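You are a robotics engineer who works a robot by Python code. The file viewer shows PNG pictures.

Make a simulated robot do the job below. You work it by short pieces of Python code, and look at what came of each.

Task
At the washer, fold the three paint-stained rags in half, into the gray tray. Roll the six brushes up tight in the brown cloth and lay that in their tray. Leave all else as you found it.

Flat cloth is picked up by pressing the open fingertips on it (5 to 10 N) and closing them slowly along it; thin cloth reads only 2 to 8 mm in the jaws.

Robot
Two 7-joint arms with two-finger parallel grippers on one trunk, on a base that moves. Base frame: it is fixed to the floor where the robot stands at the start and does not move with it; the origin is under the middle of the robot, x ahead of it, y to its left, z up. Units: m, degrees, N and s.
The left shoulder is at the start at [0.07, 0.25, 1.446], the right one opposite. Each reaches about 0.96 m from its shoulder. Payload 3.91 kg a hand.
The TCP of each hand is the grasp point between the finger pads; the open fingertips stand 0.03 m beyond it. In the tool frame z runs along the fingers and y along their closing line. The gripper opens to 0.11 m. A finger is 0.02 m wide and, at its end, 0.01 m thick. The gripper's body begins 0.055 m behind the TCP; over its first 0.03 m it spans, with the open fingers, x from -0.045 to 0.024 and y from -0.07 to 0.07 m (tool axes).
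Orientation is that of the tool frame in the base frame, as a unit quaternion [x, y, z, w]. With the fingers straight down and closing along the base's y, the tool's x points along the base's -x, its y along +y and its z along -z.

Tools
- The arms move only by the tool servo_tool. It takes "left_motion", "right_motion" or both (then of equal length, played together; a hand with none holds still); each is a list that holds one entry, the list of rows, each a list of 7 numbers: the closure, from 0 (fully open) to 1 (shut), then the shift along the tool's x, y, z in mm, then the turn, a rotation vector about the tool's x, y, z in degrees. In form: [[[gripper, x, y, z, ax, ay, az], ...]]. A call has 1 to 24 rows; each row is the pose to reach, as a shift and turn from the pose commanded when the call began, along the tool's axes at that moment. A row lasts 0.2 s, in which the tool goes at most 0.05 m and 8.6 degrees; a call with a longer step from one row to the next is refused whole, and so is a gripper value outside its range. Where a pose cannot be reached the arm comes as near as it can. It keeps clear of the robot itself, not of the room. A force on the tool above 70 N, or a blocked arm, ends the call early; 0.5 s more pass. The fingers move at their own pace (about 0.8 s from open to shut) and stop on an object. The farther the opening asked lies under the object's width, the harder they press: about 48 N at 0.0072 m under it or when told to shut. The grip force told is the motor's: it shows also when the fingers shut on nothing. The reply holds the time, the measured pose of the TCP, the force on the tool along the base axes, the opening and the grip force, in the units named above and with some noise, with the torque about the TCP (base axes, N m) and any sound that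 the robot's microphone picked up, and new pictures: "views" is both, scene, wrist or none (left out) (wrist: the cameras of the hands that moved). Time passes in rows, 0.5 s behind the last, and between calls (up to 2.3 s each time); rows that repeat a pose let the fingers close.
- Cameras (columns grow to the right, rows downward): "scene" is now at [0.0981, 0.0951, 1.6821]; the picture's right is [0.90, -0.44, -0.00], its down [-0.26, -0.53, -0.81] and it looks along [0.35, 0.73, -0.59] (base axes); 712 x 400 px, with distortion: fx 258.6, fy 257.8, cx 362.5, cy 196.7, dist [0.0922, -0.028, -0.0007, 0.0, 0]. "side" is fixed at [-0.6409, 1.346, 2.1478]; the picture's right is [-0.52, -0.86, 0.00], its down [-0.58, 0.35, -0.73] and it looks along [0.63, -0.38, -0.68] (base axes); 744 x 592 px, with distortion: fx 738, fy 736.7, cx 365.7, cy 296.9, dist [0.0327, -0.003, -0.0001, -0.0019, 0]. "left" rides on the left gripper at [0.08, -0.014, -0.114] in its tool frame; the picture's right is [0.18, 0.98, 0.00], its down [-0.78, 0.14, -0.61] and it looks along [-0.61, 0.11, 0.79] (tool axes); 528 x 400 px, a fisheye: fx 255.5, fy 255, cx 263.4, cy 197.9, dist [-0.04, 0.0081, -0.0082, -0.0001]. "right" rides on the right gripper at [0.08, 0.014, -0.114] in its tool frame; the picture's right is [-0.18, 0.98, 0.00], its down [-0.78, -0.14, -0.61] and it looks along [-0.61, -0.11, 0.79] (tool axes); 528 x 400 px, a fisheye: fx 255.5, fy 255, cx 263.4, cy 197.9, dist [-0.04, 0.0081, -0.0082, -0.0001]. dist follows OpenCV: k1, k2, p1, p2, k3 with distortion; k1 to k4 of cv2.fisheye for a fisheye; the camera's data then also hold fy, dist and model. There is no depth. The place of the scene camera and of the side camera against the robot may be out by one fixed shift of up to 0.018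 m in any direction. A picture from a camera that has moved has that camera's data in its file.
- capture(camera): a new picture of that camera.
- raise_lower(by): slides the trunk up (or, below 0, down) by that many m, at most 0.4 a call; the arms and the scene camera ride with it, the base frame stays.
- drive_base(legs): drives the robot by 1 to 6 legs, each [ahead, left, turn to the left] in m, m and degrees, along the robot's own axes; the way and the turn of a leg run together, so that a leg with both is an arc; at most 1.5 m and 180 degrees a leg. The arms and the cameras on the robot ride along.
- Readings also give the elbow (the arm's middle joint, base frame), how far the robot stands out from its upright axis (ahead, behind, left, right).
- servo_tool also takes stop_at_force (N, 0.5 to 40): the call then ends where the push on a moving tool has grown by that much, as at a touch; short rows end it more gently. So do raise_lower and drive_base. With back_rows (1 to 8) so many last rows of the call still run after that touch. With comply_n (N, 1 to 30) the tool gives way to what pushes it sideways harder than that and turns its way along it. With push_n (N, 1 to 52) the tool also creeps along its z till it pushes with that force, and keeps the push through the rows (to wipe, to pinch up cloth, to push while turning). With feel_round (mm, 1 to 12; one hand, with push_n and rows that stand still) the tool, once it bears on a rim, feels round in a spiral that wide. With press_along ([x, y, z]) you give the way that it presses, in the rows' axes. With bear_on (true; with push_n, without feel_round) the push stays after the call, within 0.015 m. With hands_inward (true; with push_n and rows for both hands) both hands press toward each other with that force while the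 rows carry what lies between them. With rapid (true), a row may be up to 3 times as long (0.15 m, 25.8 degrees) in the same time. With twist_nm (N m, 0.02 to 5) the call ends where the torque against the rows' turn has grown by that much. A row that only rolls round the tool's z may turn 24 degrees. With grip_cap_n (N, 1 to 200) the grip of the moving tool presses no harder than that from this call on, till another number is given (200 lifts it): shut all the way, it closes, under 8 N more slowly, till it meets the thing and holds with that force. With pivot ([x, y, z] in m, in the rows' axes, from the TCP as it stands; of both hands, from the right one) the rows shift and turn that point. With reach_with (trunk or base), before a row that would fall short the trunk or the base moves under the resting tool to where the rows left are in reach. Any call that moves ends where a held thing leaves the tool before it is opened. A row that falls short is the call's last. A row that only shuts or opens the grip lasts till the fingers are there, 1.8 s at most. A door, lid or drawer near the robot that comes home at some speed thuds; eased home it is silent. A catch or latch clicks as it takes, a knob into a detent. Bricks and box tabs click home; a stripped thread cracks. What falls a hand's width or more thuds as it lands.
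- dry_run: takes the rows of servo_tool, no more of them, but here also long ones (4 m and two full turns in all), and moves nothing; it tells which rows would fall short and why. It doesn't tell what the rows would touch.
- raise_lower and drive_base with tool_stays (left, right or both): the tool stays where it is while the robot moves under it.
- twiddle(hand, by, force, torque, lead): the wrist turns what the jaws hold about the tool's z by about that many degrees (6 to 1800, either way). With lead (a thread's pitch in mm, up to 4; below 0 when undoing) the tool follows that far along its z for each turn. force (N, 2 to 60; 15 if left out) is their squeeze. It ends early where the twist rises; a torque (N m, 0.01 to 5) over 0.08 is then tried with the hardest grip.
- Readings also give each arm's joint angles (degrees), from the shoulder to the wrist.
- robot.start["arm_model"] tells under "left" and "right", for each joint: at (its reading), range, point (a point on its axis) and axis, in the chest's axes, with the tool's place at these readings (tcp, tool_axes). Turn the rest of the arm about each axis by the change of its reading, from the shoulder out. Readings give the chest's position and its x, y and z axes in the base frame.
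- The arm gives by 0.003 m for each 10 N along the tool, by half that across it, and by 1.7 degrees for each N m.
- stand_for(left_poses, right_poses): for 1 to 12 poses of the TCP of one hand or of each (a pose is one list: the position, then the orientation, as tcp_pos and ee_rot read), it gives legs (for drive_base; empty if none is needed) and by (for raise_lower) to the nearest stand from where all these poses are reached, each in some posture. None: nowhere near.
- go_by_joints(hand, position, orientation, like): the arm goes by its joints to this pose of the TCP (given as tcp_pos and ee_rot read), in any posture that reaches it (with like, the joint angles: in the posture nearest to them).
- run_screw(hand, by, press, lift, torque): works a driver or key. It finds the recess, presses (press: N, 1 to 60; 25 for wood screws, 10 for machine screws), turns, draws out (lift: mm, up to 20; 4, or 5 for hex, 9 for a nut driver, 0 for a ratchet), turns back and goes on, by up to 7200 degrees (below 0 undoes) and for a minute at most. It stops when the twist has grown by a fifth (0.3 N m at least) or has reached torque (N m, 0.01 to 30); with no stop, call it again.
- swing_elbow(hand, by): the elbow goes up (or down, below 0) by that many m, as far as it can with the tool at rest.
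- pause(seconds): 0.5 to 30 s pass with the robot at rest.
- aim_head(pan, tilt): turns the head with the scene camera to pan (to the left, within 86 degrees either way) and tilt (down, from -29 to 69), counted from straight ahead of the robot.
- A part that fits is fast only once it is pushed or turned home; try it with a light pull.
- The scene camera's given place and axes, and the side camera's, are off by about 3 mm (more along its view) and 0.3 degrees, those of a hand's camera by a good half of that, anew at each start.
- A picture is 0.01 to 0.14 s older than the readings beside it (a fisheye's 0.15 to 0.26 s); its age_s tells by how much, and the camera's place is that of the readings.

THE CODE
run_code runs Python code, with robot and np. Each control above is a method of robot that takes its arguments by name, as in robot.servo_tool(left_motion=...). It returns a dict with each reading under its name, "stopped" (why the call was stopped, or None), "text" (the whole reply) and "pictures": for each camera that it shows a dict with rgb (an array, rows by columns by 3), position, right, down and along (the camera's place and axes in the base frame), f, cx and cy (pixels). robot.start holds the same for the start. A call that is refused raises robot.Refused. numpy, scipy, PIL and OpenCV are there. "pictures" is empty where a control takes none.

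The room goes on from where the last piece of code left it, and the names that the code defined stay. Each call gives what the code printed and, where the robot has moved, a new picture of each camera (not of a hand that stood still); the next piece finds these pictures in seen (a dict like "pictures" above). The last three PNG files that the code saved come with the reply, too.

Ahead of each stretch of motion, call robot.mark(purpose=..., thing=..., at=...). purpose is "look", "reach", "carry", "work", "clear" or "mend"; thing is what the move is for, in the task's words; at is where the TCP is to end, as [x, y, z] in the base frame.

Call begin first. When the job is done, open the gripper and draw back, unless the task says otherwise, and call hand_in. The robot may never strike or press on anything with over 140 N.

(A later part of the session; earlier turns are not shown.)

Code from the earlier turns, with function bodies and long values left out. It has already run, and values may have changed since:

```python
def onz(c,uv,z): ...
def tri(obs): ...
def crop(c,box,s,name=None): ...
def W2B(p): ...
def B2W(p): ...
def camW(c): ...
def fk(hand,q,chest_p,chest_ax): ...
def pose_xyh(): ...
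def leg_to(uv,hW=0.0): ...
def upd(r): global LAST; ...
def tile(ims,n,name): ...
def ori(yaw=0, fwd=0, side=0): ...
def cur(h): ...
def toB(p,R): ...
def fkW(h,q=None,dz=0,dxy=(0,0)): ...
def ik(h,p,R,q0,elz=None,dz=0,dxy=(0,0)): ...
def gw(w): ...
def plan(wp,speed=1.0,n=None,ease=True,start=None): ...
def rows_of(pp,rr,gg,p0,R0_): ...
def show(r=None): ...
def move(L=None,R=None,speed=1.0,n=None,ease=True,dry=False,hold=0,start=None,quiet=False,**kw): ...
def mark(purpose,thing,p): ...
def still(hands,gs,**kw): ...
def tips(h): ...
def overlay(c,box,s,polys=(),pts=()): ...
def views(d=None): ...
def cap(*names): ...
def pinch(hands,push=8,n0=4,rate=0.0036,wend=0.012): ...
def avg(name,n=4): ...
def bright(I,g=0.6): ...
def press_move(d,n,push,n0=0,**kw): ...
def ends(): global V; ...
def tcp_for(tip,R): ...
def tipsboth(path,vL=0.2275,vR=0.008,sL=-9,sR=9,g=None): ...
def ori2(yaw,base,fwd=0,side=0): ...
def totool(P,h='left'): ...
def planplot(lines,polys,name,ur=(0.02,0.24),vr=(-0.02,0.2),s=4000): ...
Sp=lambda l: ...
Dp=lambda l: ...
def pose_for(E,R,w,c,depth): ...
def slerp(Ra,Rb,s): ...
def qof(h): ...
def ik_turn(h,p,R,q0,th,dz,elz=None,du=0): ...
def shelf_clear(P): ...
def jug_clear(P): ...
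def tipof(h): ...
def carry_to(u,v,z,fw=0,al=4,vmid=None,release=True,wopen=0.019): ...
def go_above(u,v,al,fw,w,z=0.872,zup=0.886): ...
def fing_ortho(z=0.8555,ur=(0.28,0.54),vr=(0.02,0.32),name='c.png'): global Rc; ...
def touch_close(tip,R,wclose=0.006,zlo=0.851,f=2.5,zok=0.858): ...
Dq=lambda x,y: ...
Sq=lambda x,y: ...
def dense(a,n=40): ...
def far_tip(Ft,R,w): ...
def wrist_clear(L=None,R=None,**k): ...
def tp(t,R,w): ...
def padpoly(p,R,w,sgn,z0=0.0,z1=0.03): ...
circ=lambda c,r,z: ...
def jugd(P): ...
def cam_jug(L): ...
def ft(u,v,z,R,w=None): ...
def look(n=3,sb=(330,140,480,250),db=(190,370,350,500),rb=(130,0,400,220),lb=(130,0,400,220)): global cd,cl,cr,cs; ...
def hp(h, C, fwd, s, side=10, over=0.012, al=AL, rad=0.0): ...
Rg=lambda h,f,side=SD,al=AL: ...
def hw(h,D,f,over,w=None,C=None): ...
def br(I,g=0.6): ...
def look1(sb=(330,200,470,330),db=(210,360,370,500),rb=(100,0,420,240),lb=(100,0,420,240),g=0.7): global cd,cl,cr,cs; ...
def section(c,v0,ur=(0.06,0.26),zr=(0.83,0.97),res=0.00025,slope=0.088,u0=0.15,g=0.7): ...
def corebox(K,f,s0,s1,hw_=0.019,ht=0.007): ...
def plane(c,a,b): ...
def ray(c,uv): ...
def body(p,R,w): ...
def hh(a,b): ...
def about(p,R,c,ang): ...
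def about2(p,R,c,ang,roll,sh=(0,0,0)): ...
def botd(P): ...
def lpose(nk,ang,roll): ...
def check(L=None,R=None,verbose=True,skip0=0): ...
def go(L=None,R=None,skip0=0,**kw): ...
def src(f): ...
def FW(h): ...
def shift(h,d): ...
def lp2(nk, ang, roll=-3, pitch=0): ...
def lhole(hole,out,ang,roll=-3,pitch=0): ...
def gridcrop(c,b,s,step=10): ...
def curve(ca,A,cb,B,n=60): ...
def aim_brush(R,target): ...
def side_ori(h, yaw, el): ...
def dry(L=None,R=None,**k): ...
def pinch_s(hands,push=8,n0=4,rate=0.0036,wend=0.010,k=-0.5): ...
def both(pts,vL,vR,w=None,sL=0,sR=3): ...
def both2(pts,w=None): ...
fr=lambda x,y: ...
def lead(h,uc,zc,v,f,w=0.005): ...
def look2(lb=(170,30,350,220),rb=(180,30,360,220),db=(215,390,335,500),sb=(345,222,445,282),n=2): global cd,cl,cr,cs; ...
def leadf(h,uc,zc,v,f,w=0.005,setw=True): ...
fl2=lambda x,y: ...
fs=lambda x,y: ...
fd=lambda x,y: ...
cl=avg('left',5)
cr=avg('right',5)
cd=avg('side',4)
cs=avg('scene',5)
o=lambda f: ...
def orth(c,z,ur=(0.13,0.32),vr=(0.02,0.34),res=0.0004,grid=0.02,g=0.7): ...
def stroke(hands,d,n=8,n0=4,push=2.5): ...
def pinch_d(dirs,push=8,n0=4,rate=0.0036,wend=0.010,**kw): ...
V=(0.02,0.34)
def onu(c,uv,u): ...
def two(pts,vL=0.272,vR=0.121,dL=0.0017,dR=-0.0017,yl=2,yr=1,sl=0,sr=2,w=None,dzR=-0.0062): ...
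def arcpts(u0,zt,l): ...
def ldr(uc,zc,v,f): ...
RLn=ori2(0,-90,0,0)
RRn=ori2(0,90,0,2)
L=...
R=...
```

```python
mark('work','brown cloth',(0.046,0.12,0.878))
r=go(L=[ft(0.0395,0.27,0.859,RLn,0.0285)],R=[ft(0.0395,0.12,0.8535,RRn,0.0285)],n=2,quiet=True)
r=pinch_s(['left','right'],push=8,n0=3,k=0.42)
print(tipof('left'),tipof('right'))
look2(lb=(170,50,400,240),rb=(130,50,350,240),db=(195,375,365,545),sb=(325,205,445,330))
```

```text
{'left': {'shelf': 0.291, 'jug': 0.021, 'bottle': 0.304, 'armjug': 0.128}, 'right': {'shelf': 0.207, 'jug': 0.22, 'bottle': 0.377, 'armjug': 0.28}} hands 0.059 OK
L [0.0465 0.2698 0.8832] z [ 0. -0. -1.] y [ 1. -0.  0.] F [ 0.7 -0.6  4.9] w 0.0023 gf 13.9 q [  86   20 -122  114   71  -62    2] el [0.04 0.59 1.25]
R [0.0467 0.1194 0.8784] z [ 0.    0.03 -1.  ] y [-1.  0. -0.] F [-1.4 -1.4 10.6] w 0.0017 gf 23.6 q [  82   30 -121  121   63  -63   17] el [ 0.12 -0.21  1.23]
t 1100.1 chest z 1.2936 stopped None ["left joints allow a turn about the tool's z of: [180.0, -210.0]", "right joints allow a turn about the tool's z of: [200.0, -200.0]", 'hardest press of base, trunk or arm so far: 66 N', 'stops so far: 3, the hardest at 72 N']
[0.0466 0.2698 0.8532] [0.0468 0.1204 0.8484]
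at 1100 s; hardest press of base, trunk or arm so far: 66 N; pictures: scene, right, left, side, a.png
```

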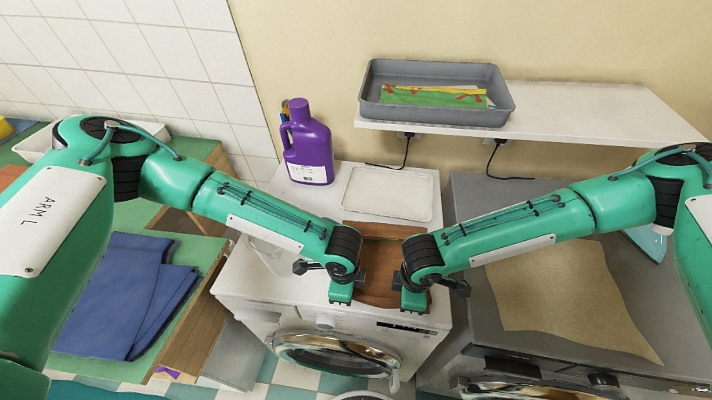

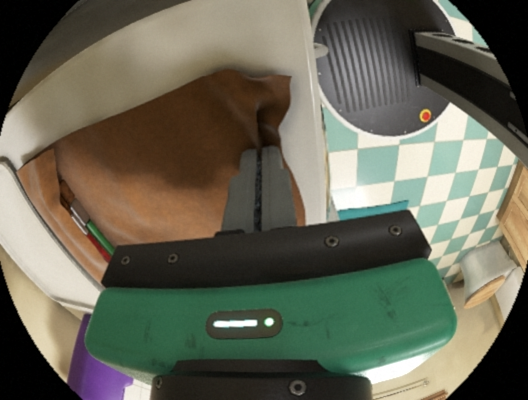

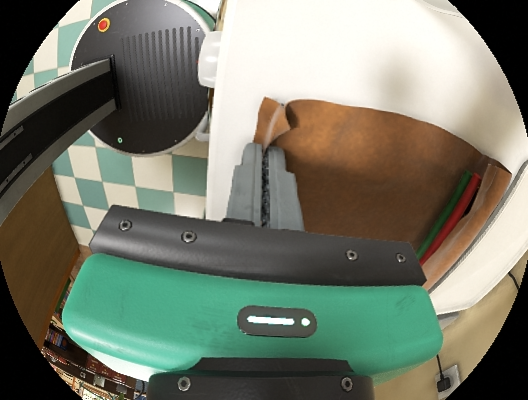

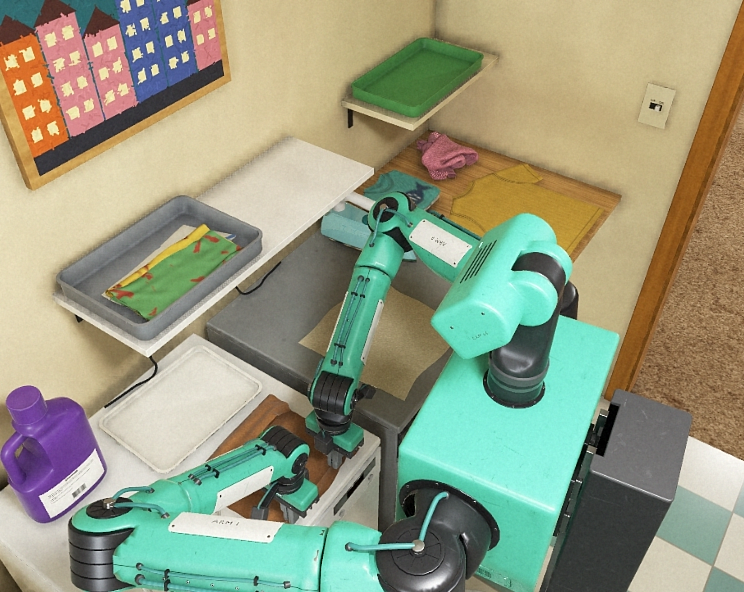

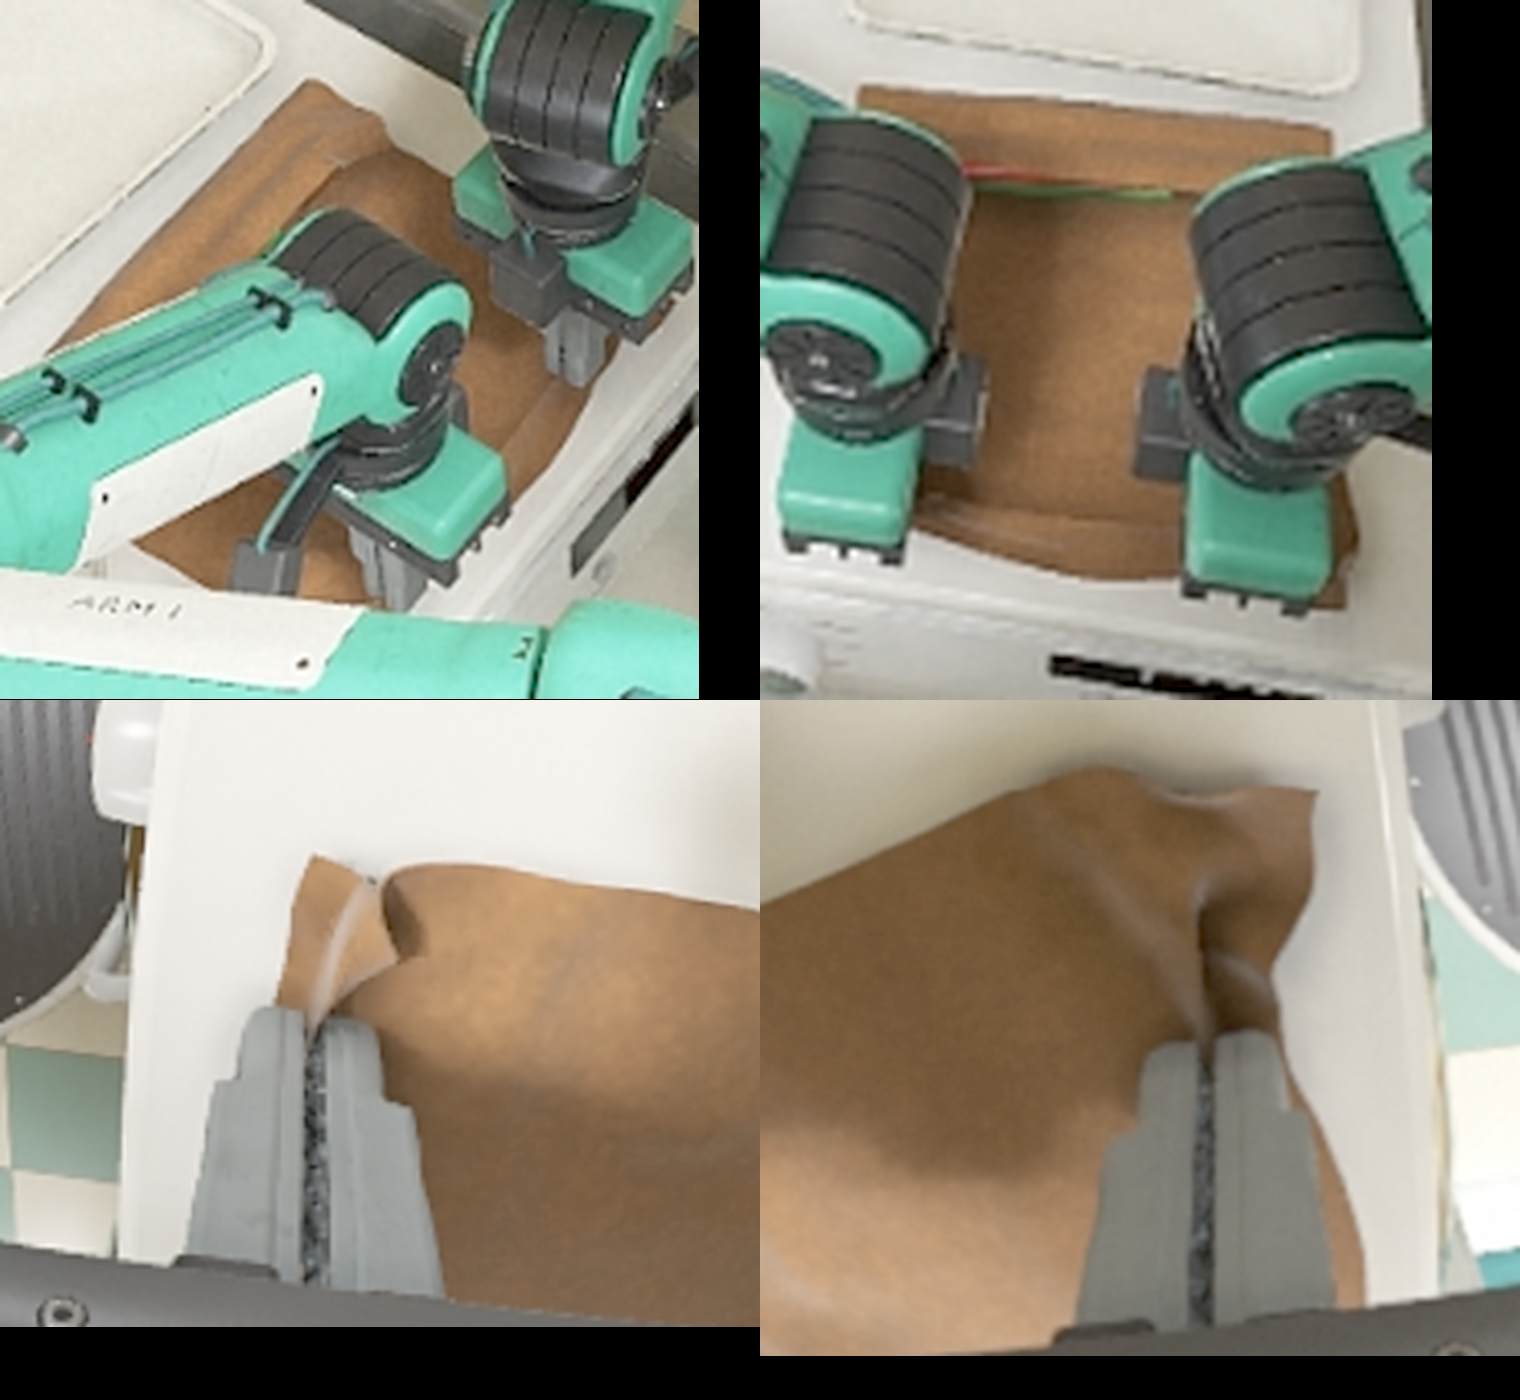

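```python
mark('work','brown cloth',(0.285,0.12,0.99))
def tailpts(u0,zt,l):
    P=[]
    for a,f,s in [(12,0,0.006),(38,0,0.010),(64,4,0.010),(88,14,0.008)]:
        P.append((u0-(l-s)*np.cos(np.radians(a)),zt+(l-s)*np.sin(np.radians(a))+0.002,f))
    r2=l-0.027-0.006
    for a,f in [(112,25),(135,33)]:
        P.append((u0-r2*np.cos(np.radians(a)),zt+0.027+r2*np.sin(np.radians(a))+0.002,f))
    return P
PL=tailpts(0.209,0.8545,0.162); PR=tailpts(0.214,0.8485,0.167); print(np.round(PL,3))
L=[ft(u,0.27,z,ori2(0,-90,f,0)) for u,z,f in PL]; R=[ft(u,0.12,z,ori2(0,90,f,2)) for u,z,f in PR]
r=go(L=L,R=R,n=22)
print(tipof('left'),tipof('right'))
look2(lb=(140,50,400,240),rb=(130,50,400,240),db=(175,365,345,535),sb=(325,195,445,310))
```

```text
[[ 0.056  0.889  0.   ]
 [ 0.089  0.95   0.   ]
 [ 0.142  0.993  4.   ]
 [ 0.204  1.01  14.   ]
 [ 0.257  1.003 25.   ]
 [ 0.3    0.975 33.   ]]
{'left': {'shelf': 0.099, 'jug': 0.027, 'bottle': 0.125, 'armjug': 0.14}, 'right': {'shelf': 0.094, 'jug': 0.211, 'bottle': 0.252, 'armjug': 0.283}} hands 0.059 OK
L [0.2852 0.2698 0.9949] z [ 0.54  0.01 -0.84] y [0.84 0.   0.54] F [ 0.7  1.2 -0.8] w 0.002 gf 13.7 q [  95   17 -117   97   55  -58   -1] el [0.05 0.58 1.32]
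R [0.2935 0.1194 0.9943] z [ 0.54  0.04 -0.84] y [-0.84 -0.   -0.54] F [ 0.2 -0.4 -0.7] w 0.0017 gf 22.9 q [  94   32 -116  106   50  -63    8] el [ 0.12 -0.22  1.31]
t 1105.0 chest z 1.2906 stopped None ["left joints allow a turn about the tool's z of: [190.0, -240.0]", "right joints allow a turn about the tool's z of: [240.0, -200.0]", 'hardest press of base, trunk or arm so far: 66 N', 'stops so far: 3, the hardest at 72 N']
[0.3015 0.27   0.9697] [0.3098 0.1206 0.9692]
at 1106 s; hardest press of base, trunk or arm so far: 66 N; pictures: scene, right, left, side, a.png
```

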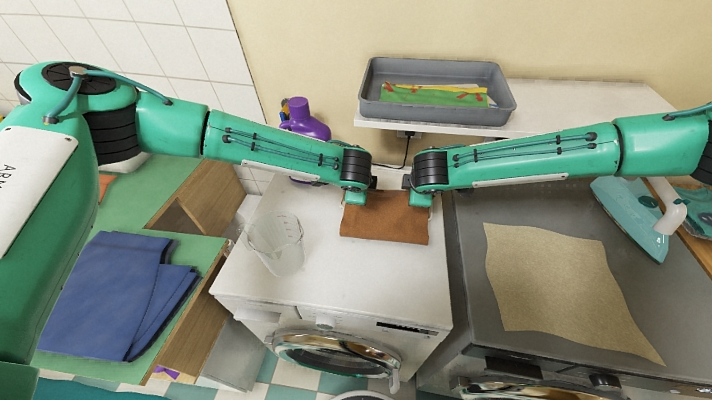

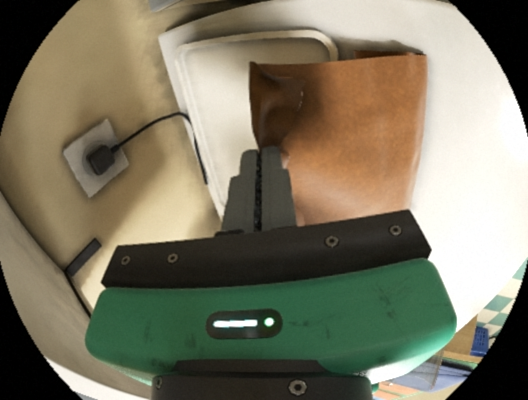

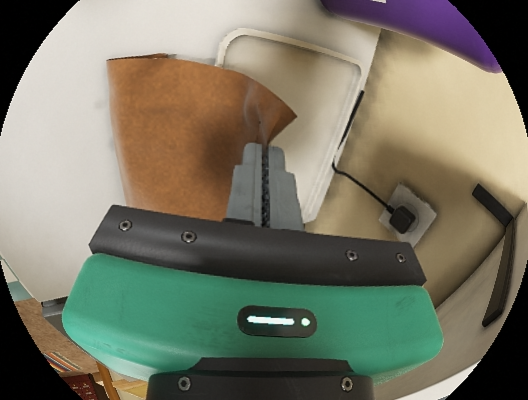

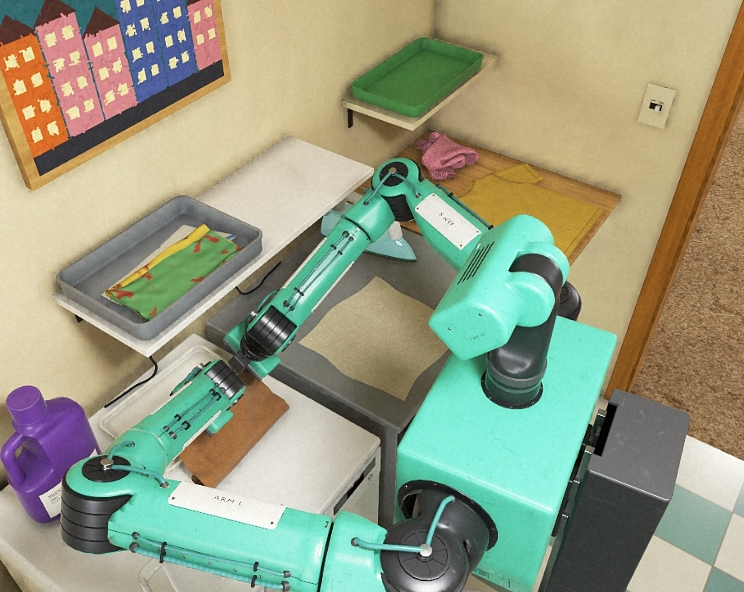

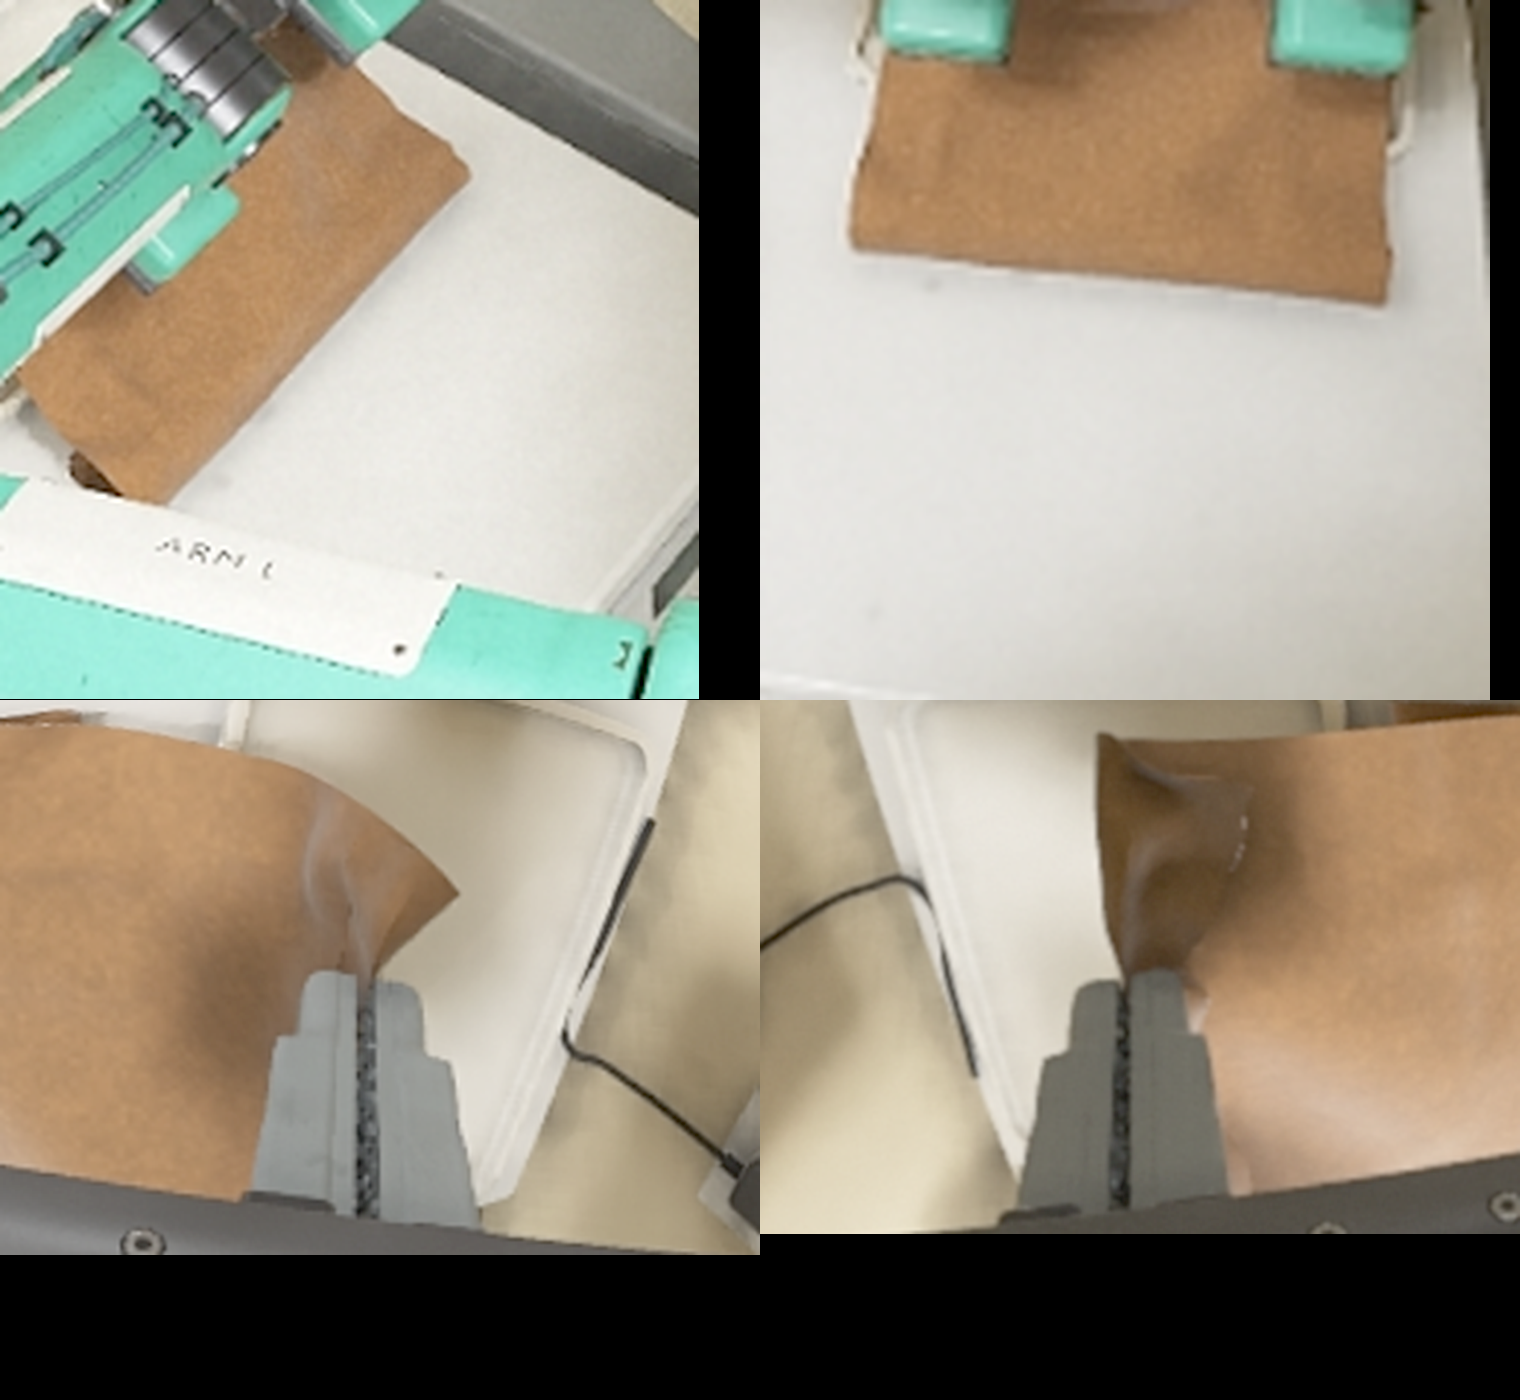

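```python
print([onz(cl,uv,0.866)[0].round(4) for uv in [(107,60),(113,130),(128,205)]],[onz(cr,uv,0.86)[0].round(4) for uv in [(427,55),(423,130),(409,212)]])
print([onz(cs,uv,0.86)[0].round(4) for uv in [(340.3,236),(384,240.5),(428,245)]])
mark('work','brown cloth',(0.33,0.12,0.89))
L=[ft(0.333,0.27,0.927,ori2(0,-90,33,0)),ft(0.3445,0.27,0.893,ori2(0,-90,31,0)),ft(0.3455,0.27,0.876,ori2(0,-90,30,0))]
R=[ft(0.343,0.12,0.923,ori2(0,90,33,2)),ft(0.3545,0.12,0.887,ori2(0,90,31,2)),ft(0.3555,0.12,0.870,ori2(0,90,30,2))]
r=go(L=L,R=R,n=10)
print(tipof('left'),tipof('right'))
look2(lb=(100,30,360,240),rb=(170,30,440,240),db=(175,365,345,535),sb=(325,195,445,290))
print(tipof('left'),tipof('right'))
U=(0.18,0.38)
tile([orth(cl,0.868,U,V,0.00035),orth(cr,0.862,U,V,0.00035)],2,'b.png')
```

```text
[array([0.2077, 0.3229, 0.866 ]), array([0.2113, 0.2595, 0.866 ]), array([0.2158, 0.173 , 0.866 ])] [array([0.2144, 0.0634, 0.86  ]), array([0.2135, 0.1319, 0.86  ]), array([0.2102, 0.2314, 0.86  ])]
[array([0.2057, 0.3188, 0.86  ]), array([0.2082, 0.1901, 0.86  ]), array([0.2113, 0.065 , 0.86  ])]
{'left': {'shelf': 0.103, 'jug': 0.075, 'bottle': 0.096, 'armjug': 0.142}, 'right': {'shelf': 0.101, 'jug': 0.236, 'bottle': 0.232, 'armjug': 0.294}} hands 0.059 OK
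L [0.3302 0.2704 0.9024] z [ 0.5  -0.   -0.86] y [0.86 0.   0.5 ] F [ 0.4  1.  -0.4] w 0.002 gf 13.1 q [  86   12 -119   80   55  -50   -8] el [0.06 0.54 1.25]
R [0.3405 0.1187 0.8955] z [ 0.5   0.03 -0.87] y [-0.87  0.   -0.5 ] F [ 0.5 -0.1 -0.7] w 0.0017 gf 22.9 q [  86   27 -119   90   50  -53    3] el [ 0.13 -0.18  1.26]
t 1108.1 chest z 1.2929 stopped None ["left joints allow a turn about the tool's z of: [180.0, -240.0]", "right joints allow a turn about the tool's z of: [240.0, -190.0]", 'hardest press of base, trunk or arm so far: 66 N', 'stops so far: 3, the hardest at 72 N']
[0.3453 0.2703 0.8765] [0.3554 0.1197 0.8695]
[0.3453 0.2703 0.8765] [0.3554 0.1197 0.8695]
at 1108 s; hardest press of base, trunk or arm so far: 66 N; pictures: scene, right, left, side, a.png, b.png
```

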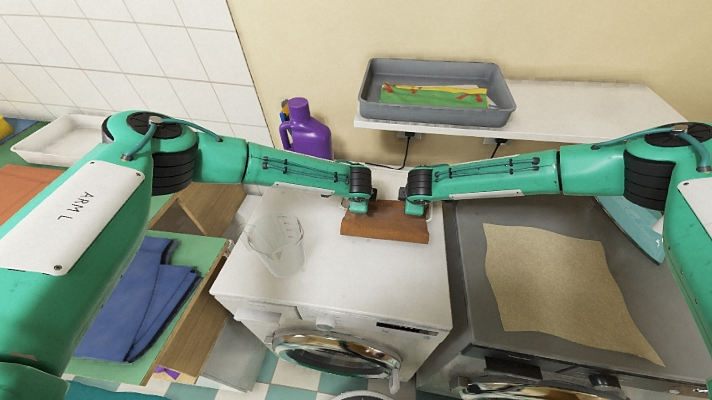

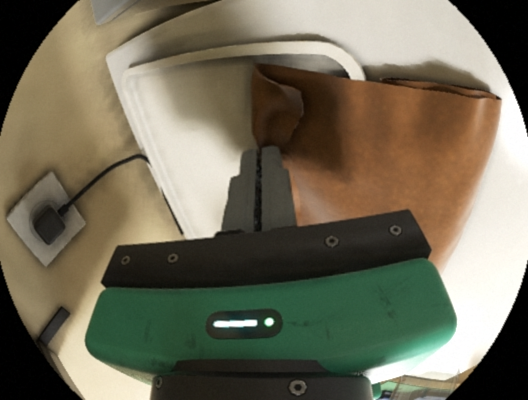

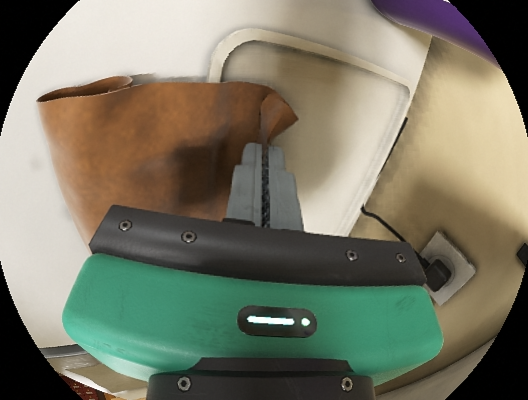

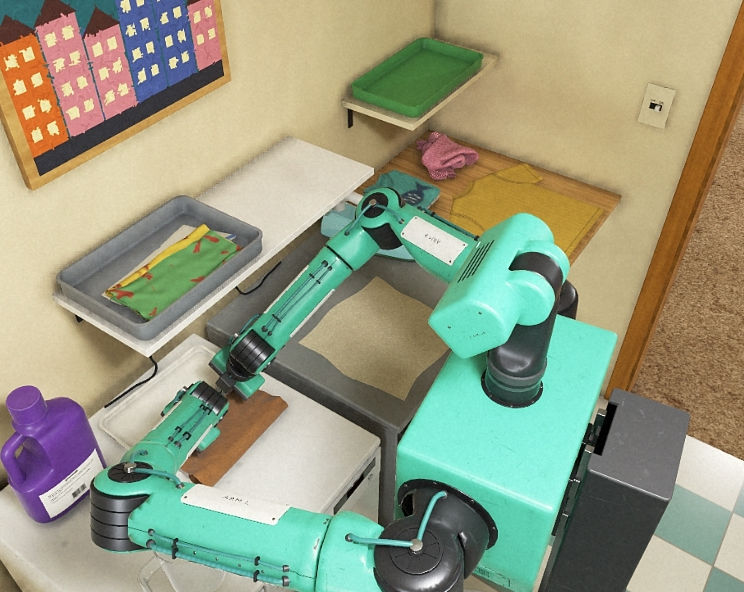

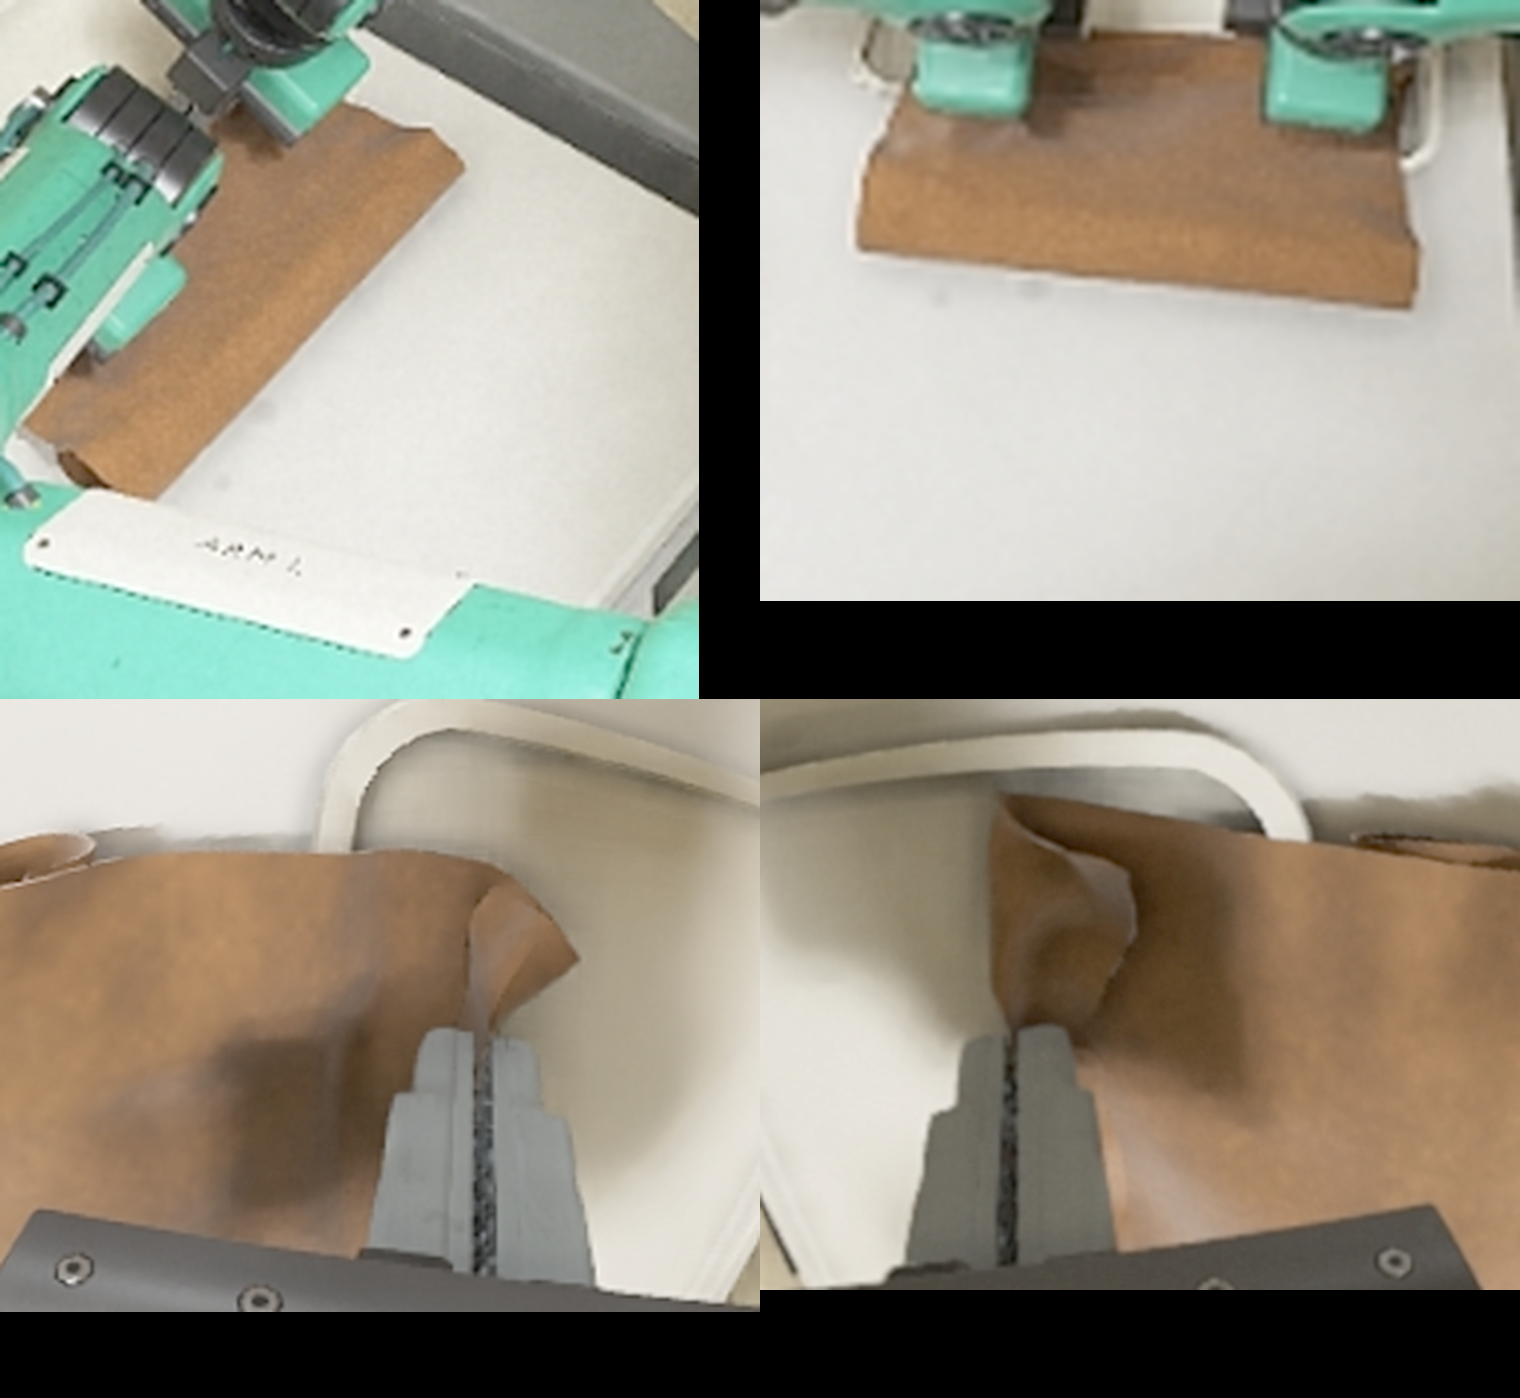

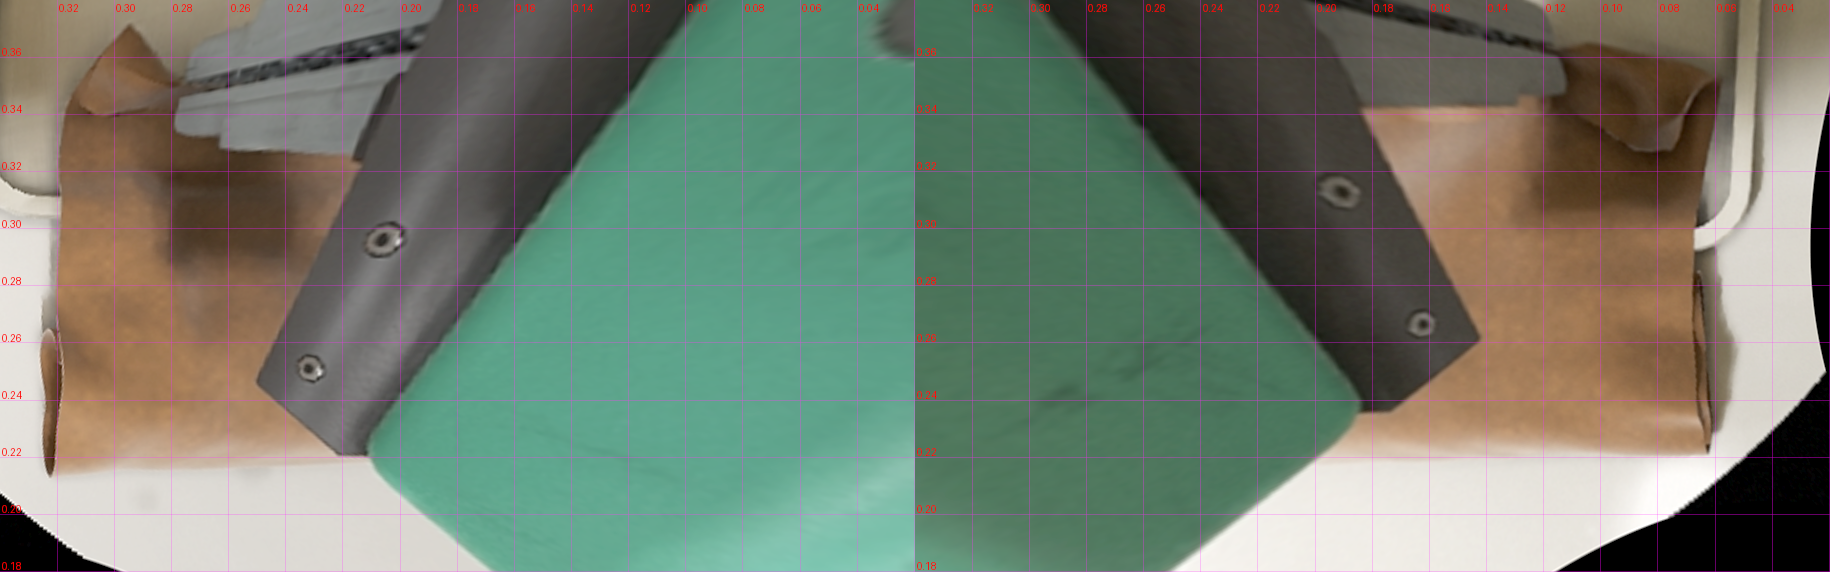

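```python
mark('clear','brown cloth',(0.24,0.195,0.93))
L=[ft(0.335,0.27,0.869,ori2(0,-90,27,0)),ft(0.333,0.27,0.869,ori2(0,-90,26,0),0.002),ft(0.333,0.27,0.873,ori2(0,-90,26,0),0.016)]
R=[ft(0.343,0.12,0.863,ori2(0,90,27,2)),ft(0.341,0.12,0.863,ori2(0,90,26,2),0.002),ft(0.341,0.12,0.867,ori2(0,90,26,2),0.016)]
r=go(L=L,R=R,n=5,quiet=True)
RC=ori2(1.5,90,0,0)
L=[ft(0.33,0.272,0.90,ori2(0,-90,22,-2),0.02),ft(0.29,0.315,0.925,ori2(0,-90,10,-6),0.03),ft(0.255,0.355,0.93,ori2(0,-90,0,-8),0.04)]
R=[ft(0.336,0.12,0.895,ori2(0,90,24,2),0.02),ft(0.28,0.15,0.915,ori2(1,90,10,1),0.045),ft(0.242,0.192,0.90,RC,0.066)]
r=go(L=L,R=R)
look2(lb=(150,60,380,240),rb=(130,0,380,240),db=(175,365,325,515),sb=(325,195,445,270))
U=(0.18,0.38)
tile([orth(cl,0.868,U,V,0.00035),orth(cr,0.862,U,V,0.00035)],2,'b.png')
```

```text
{'left': {'shelf': 0.122, 'jug': 0.077, 'bottle': 0.098, 'armjug': 0.127}, 'right': {'shelf': 0.112, 'jug': 0.243, 'bottle': 0.234, 'armjug': 0.289}} hands 0.06 OK
{'left': {'shelf': 0.083, 'jug': 0.03, 'bottle': 0.065, 'armjug': 0.159}, 'right': {'shelf': 0.093, 'jug': 0.156, 'bottle': 0.186, 'armjug': 0.24}} hands 0.063 OK
L [0.2548 0.3585 0.9589] z [-0.   -0.14 -0.99] y [ 1. -0. -0.] F [ 0.6  0.3 -0.3] w 0.0412 gf 0.1 q [  89   27 -111   86   97  -63  -42] el [0.01 0.64 1.28]
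R [0.2422 0.1923 0.9298] z [-0.  0. -1.] y [-1.   -0.03  0.  ] F [ 0.6 -0.5 -0.4] w 0.0661 gf 0.1 q [  88   20 -112   88   88  -67  -14] el [ 0.14 -0.14  1.27]
t 1112.2 chest z 1.2924 stopped None ["left joints allow a turn about the tool's z of: [130.0, -230.0]", "right joints allow a turn about the tool's z of: [190.0, -150.0]", 'hardest press of base, trunk or arm so far: 66 N', 'stops so far: 3, the hardest at 72 N']
at 1112 s; hardest press of base, trunk or arm so far: 66 N; pictures: scene, right, left, side, a.png, b.png
```

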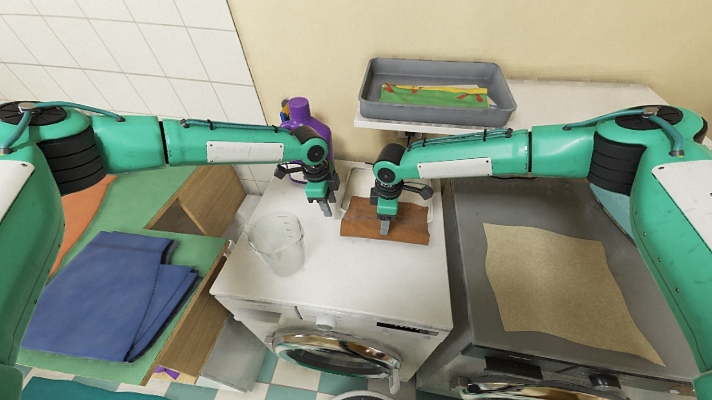

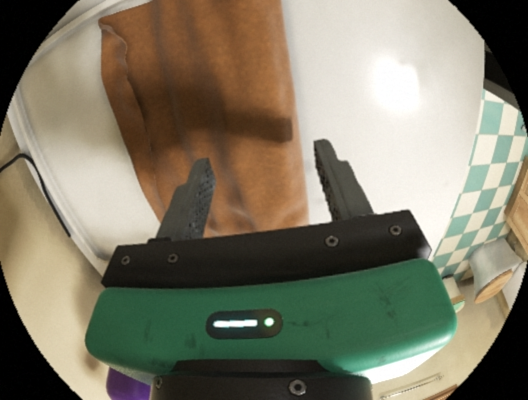

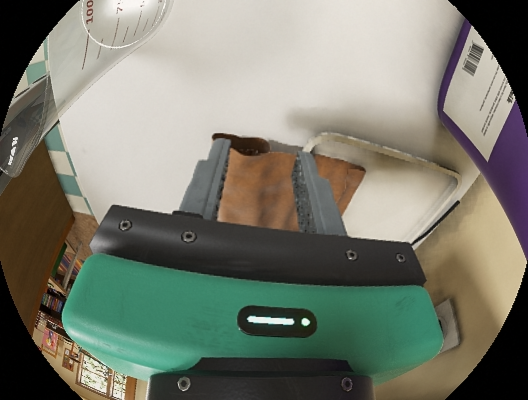

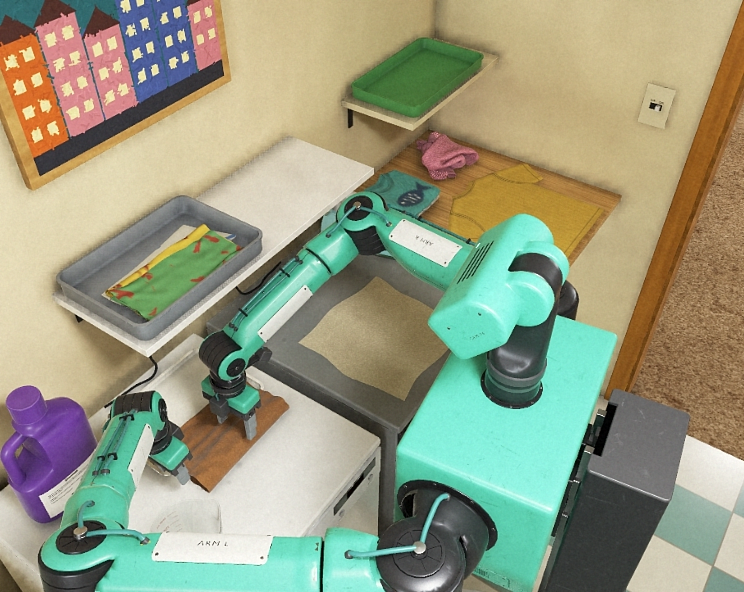

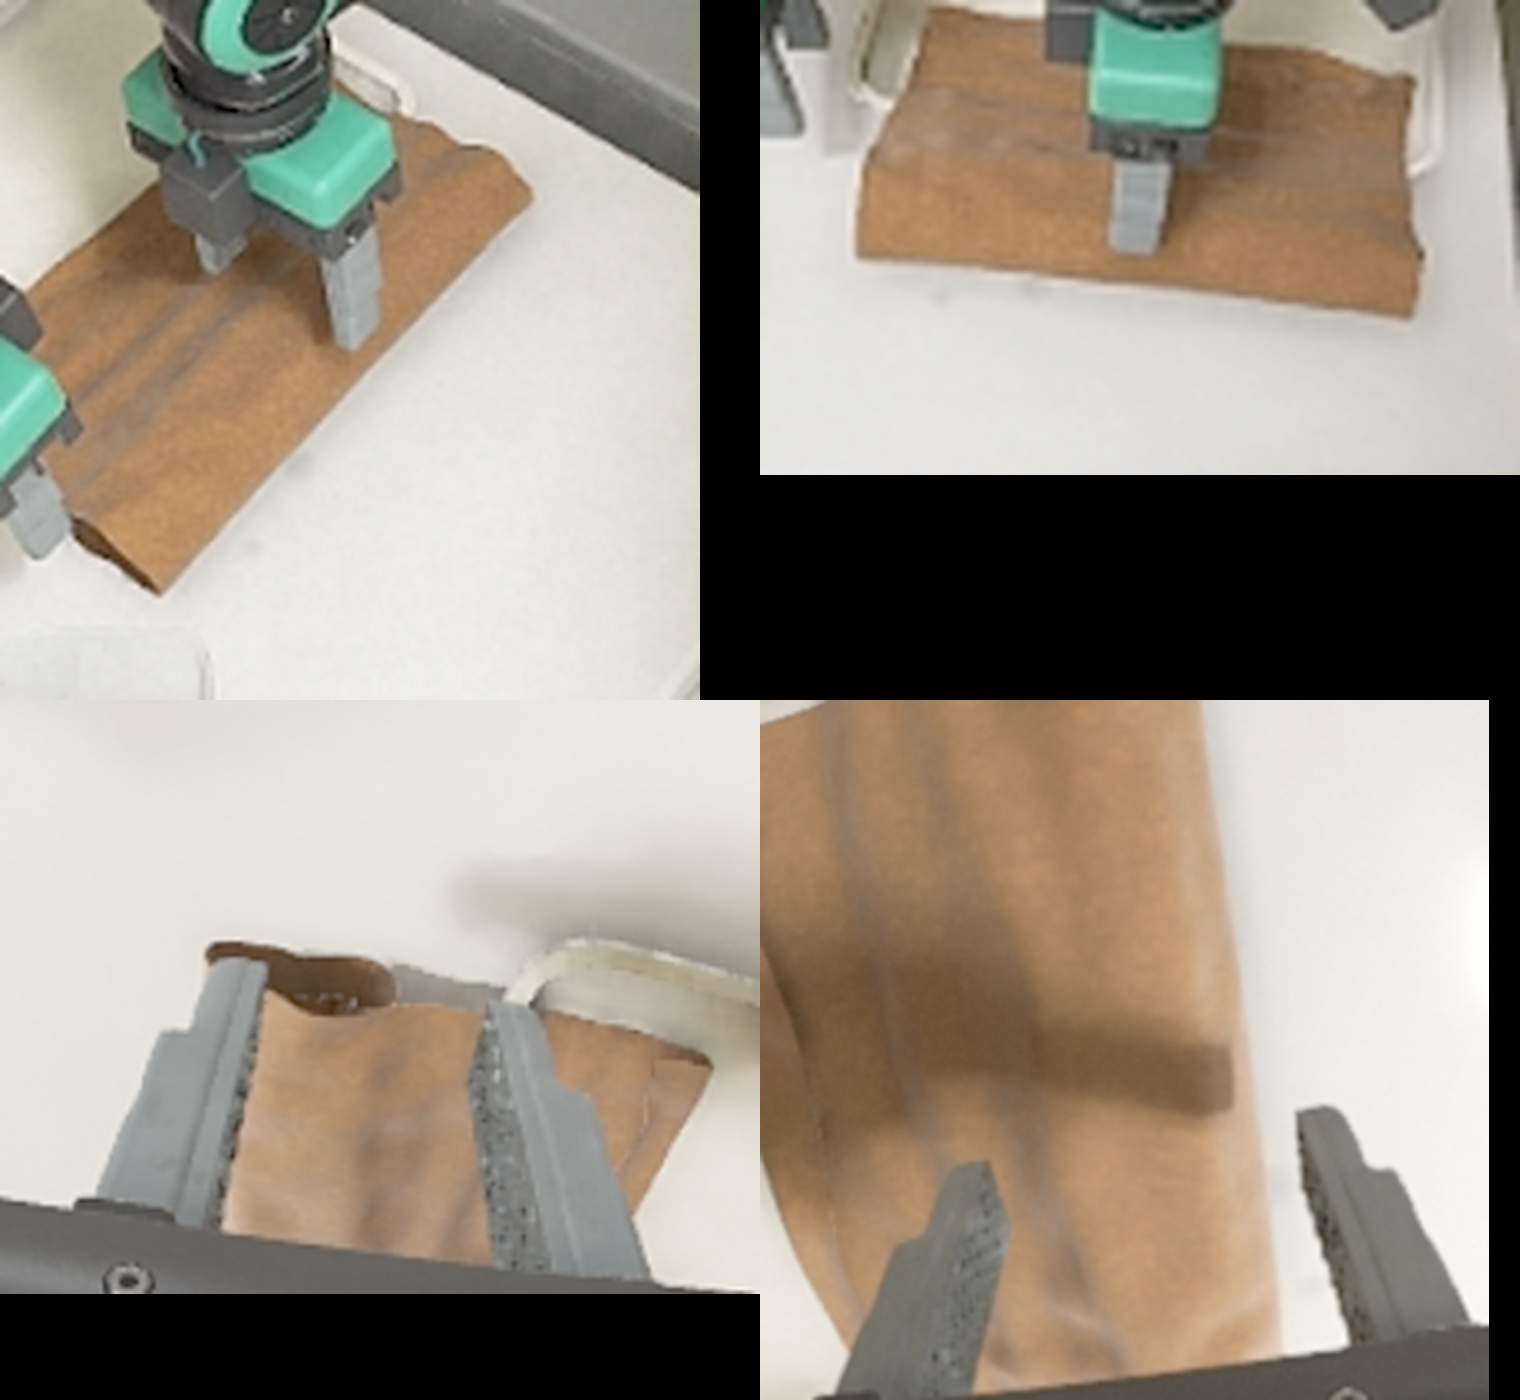

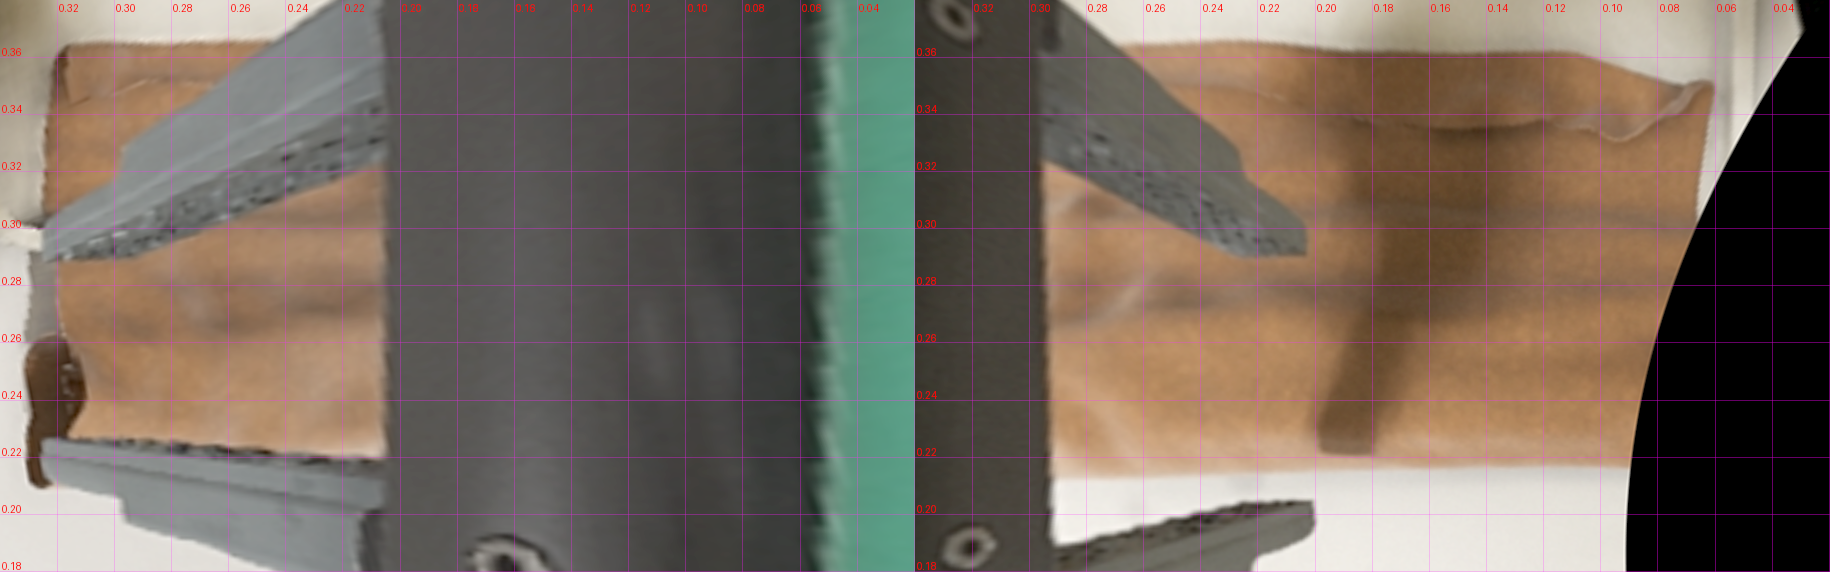

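```python
mark('reach','brown cloth with the brushes',(0.241,0.194,0.88))
r=go(R=[ft(0.2422,0.194,0.872,RC,0.064),ft(0.2422,0.194,0.8497,RC,0.063)],n=9,ease=False,stop_at_force=4,quiet=True); print(tipof('right'),FW('right'))
look2(lb=(180,90,360,240),rb=(130,0,380,240),db=(175,365,325,515),sb=(325,195,445,270))
```

```text
{'right': {'shelf': 0.103, 'jug': 0.154, 'bottle': 0.184, 'armjug': 0.224}} hands 0.081 OK
[0.2422 0.1932 0.85  ] [ 0.4156 -0.2954  0.3   ]
at 1115 s; hardest press of base, trunk or arm so far: 66 N; pictures: scene, right, side, a.png
```

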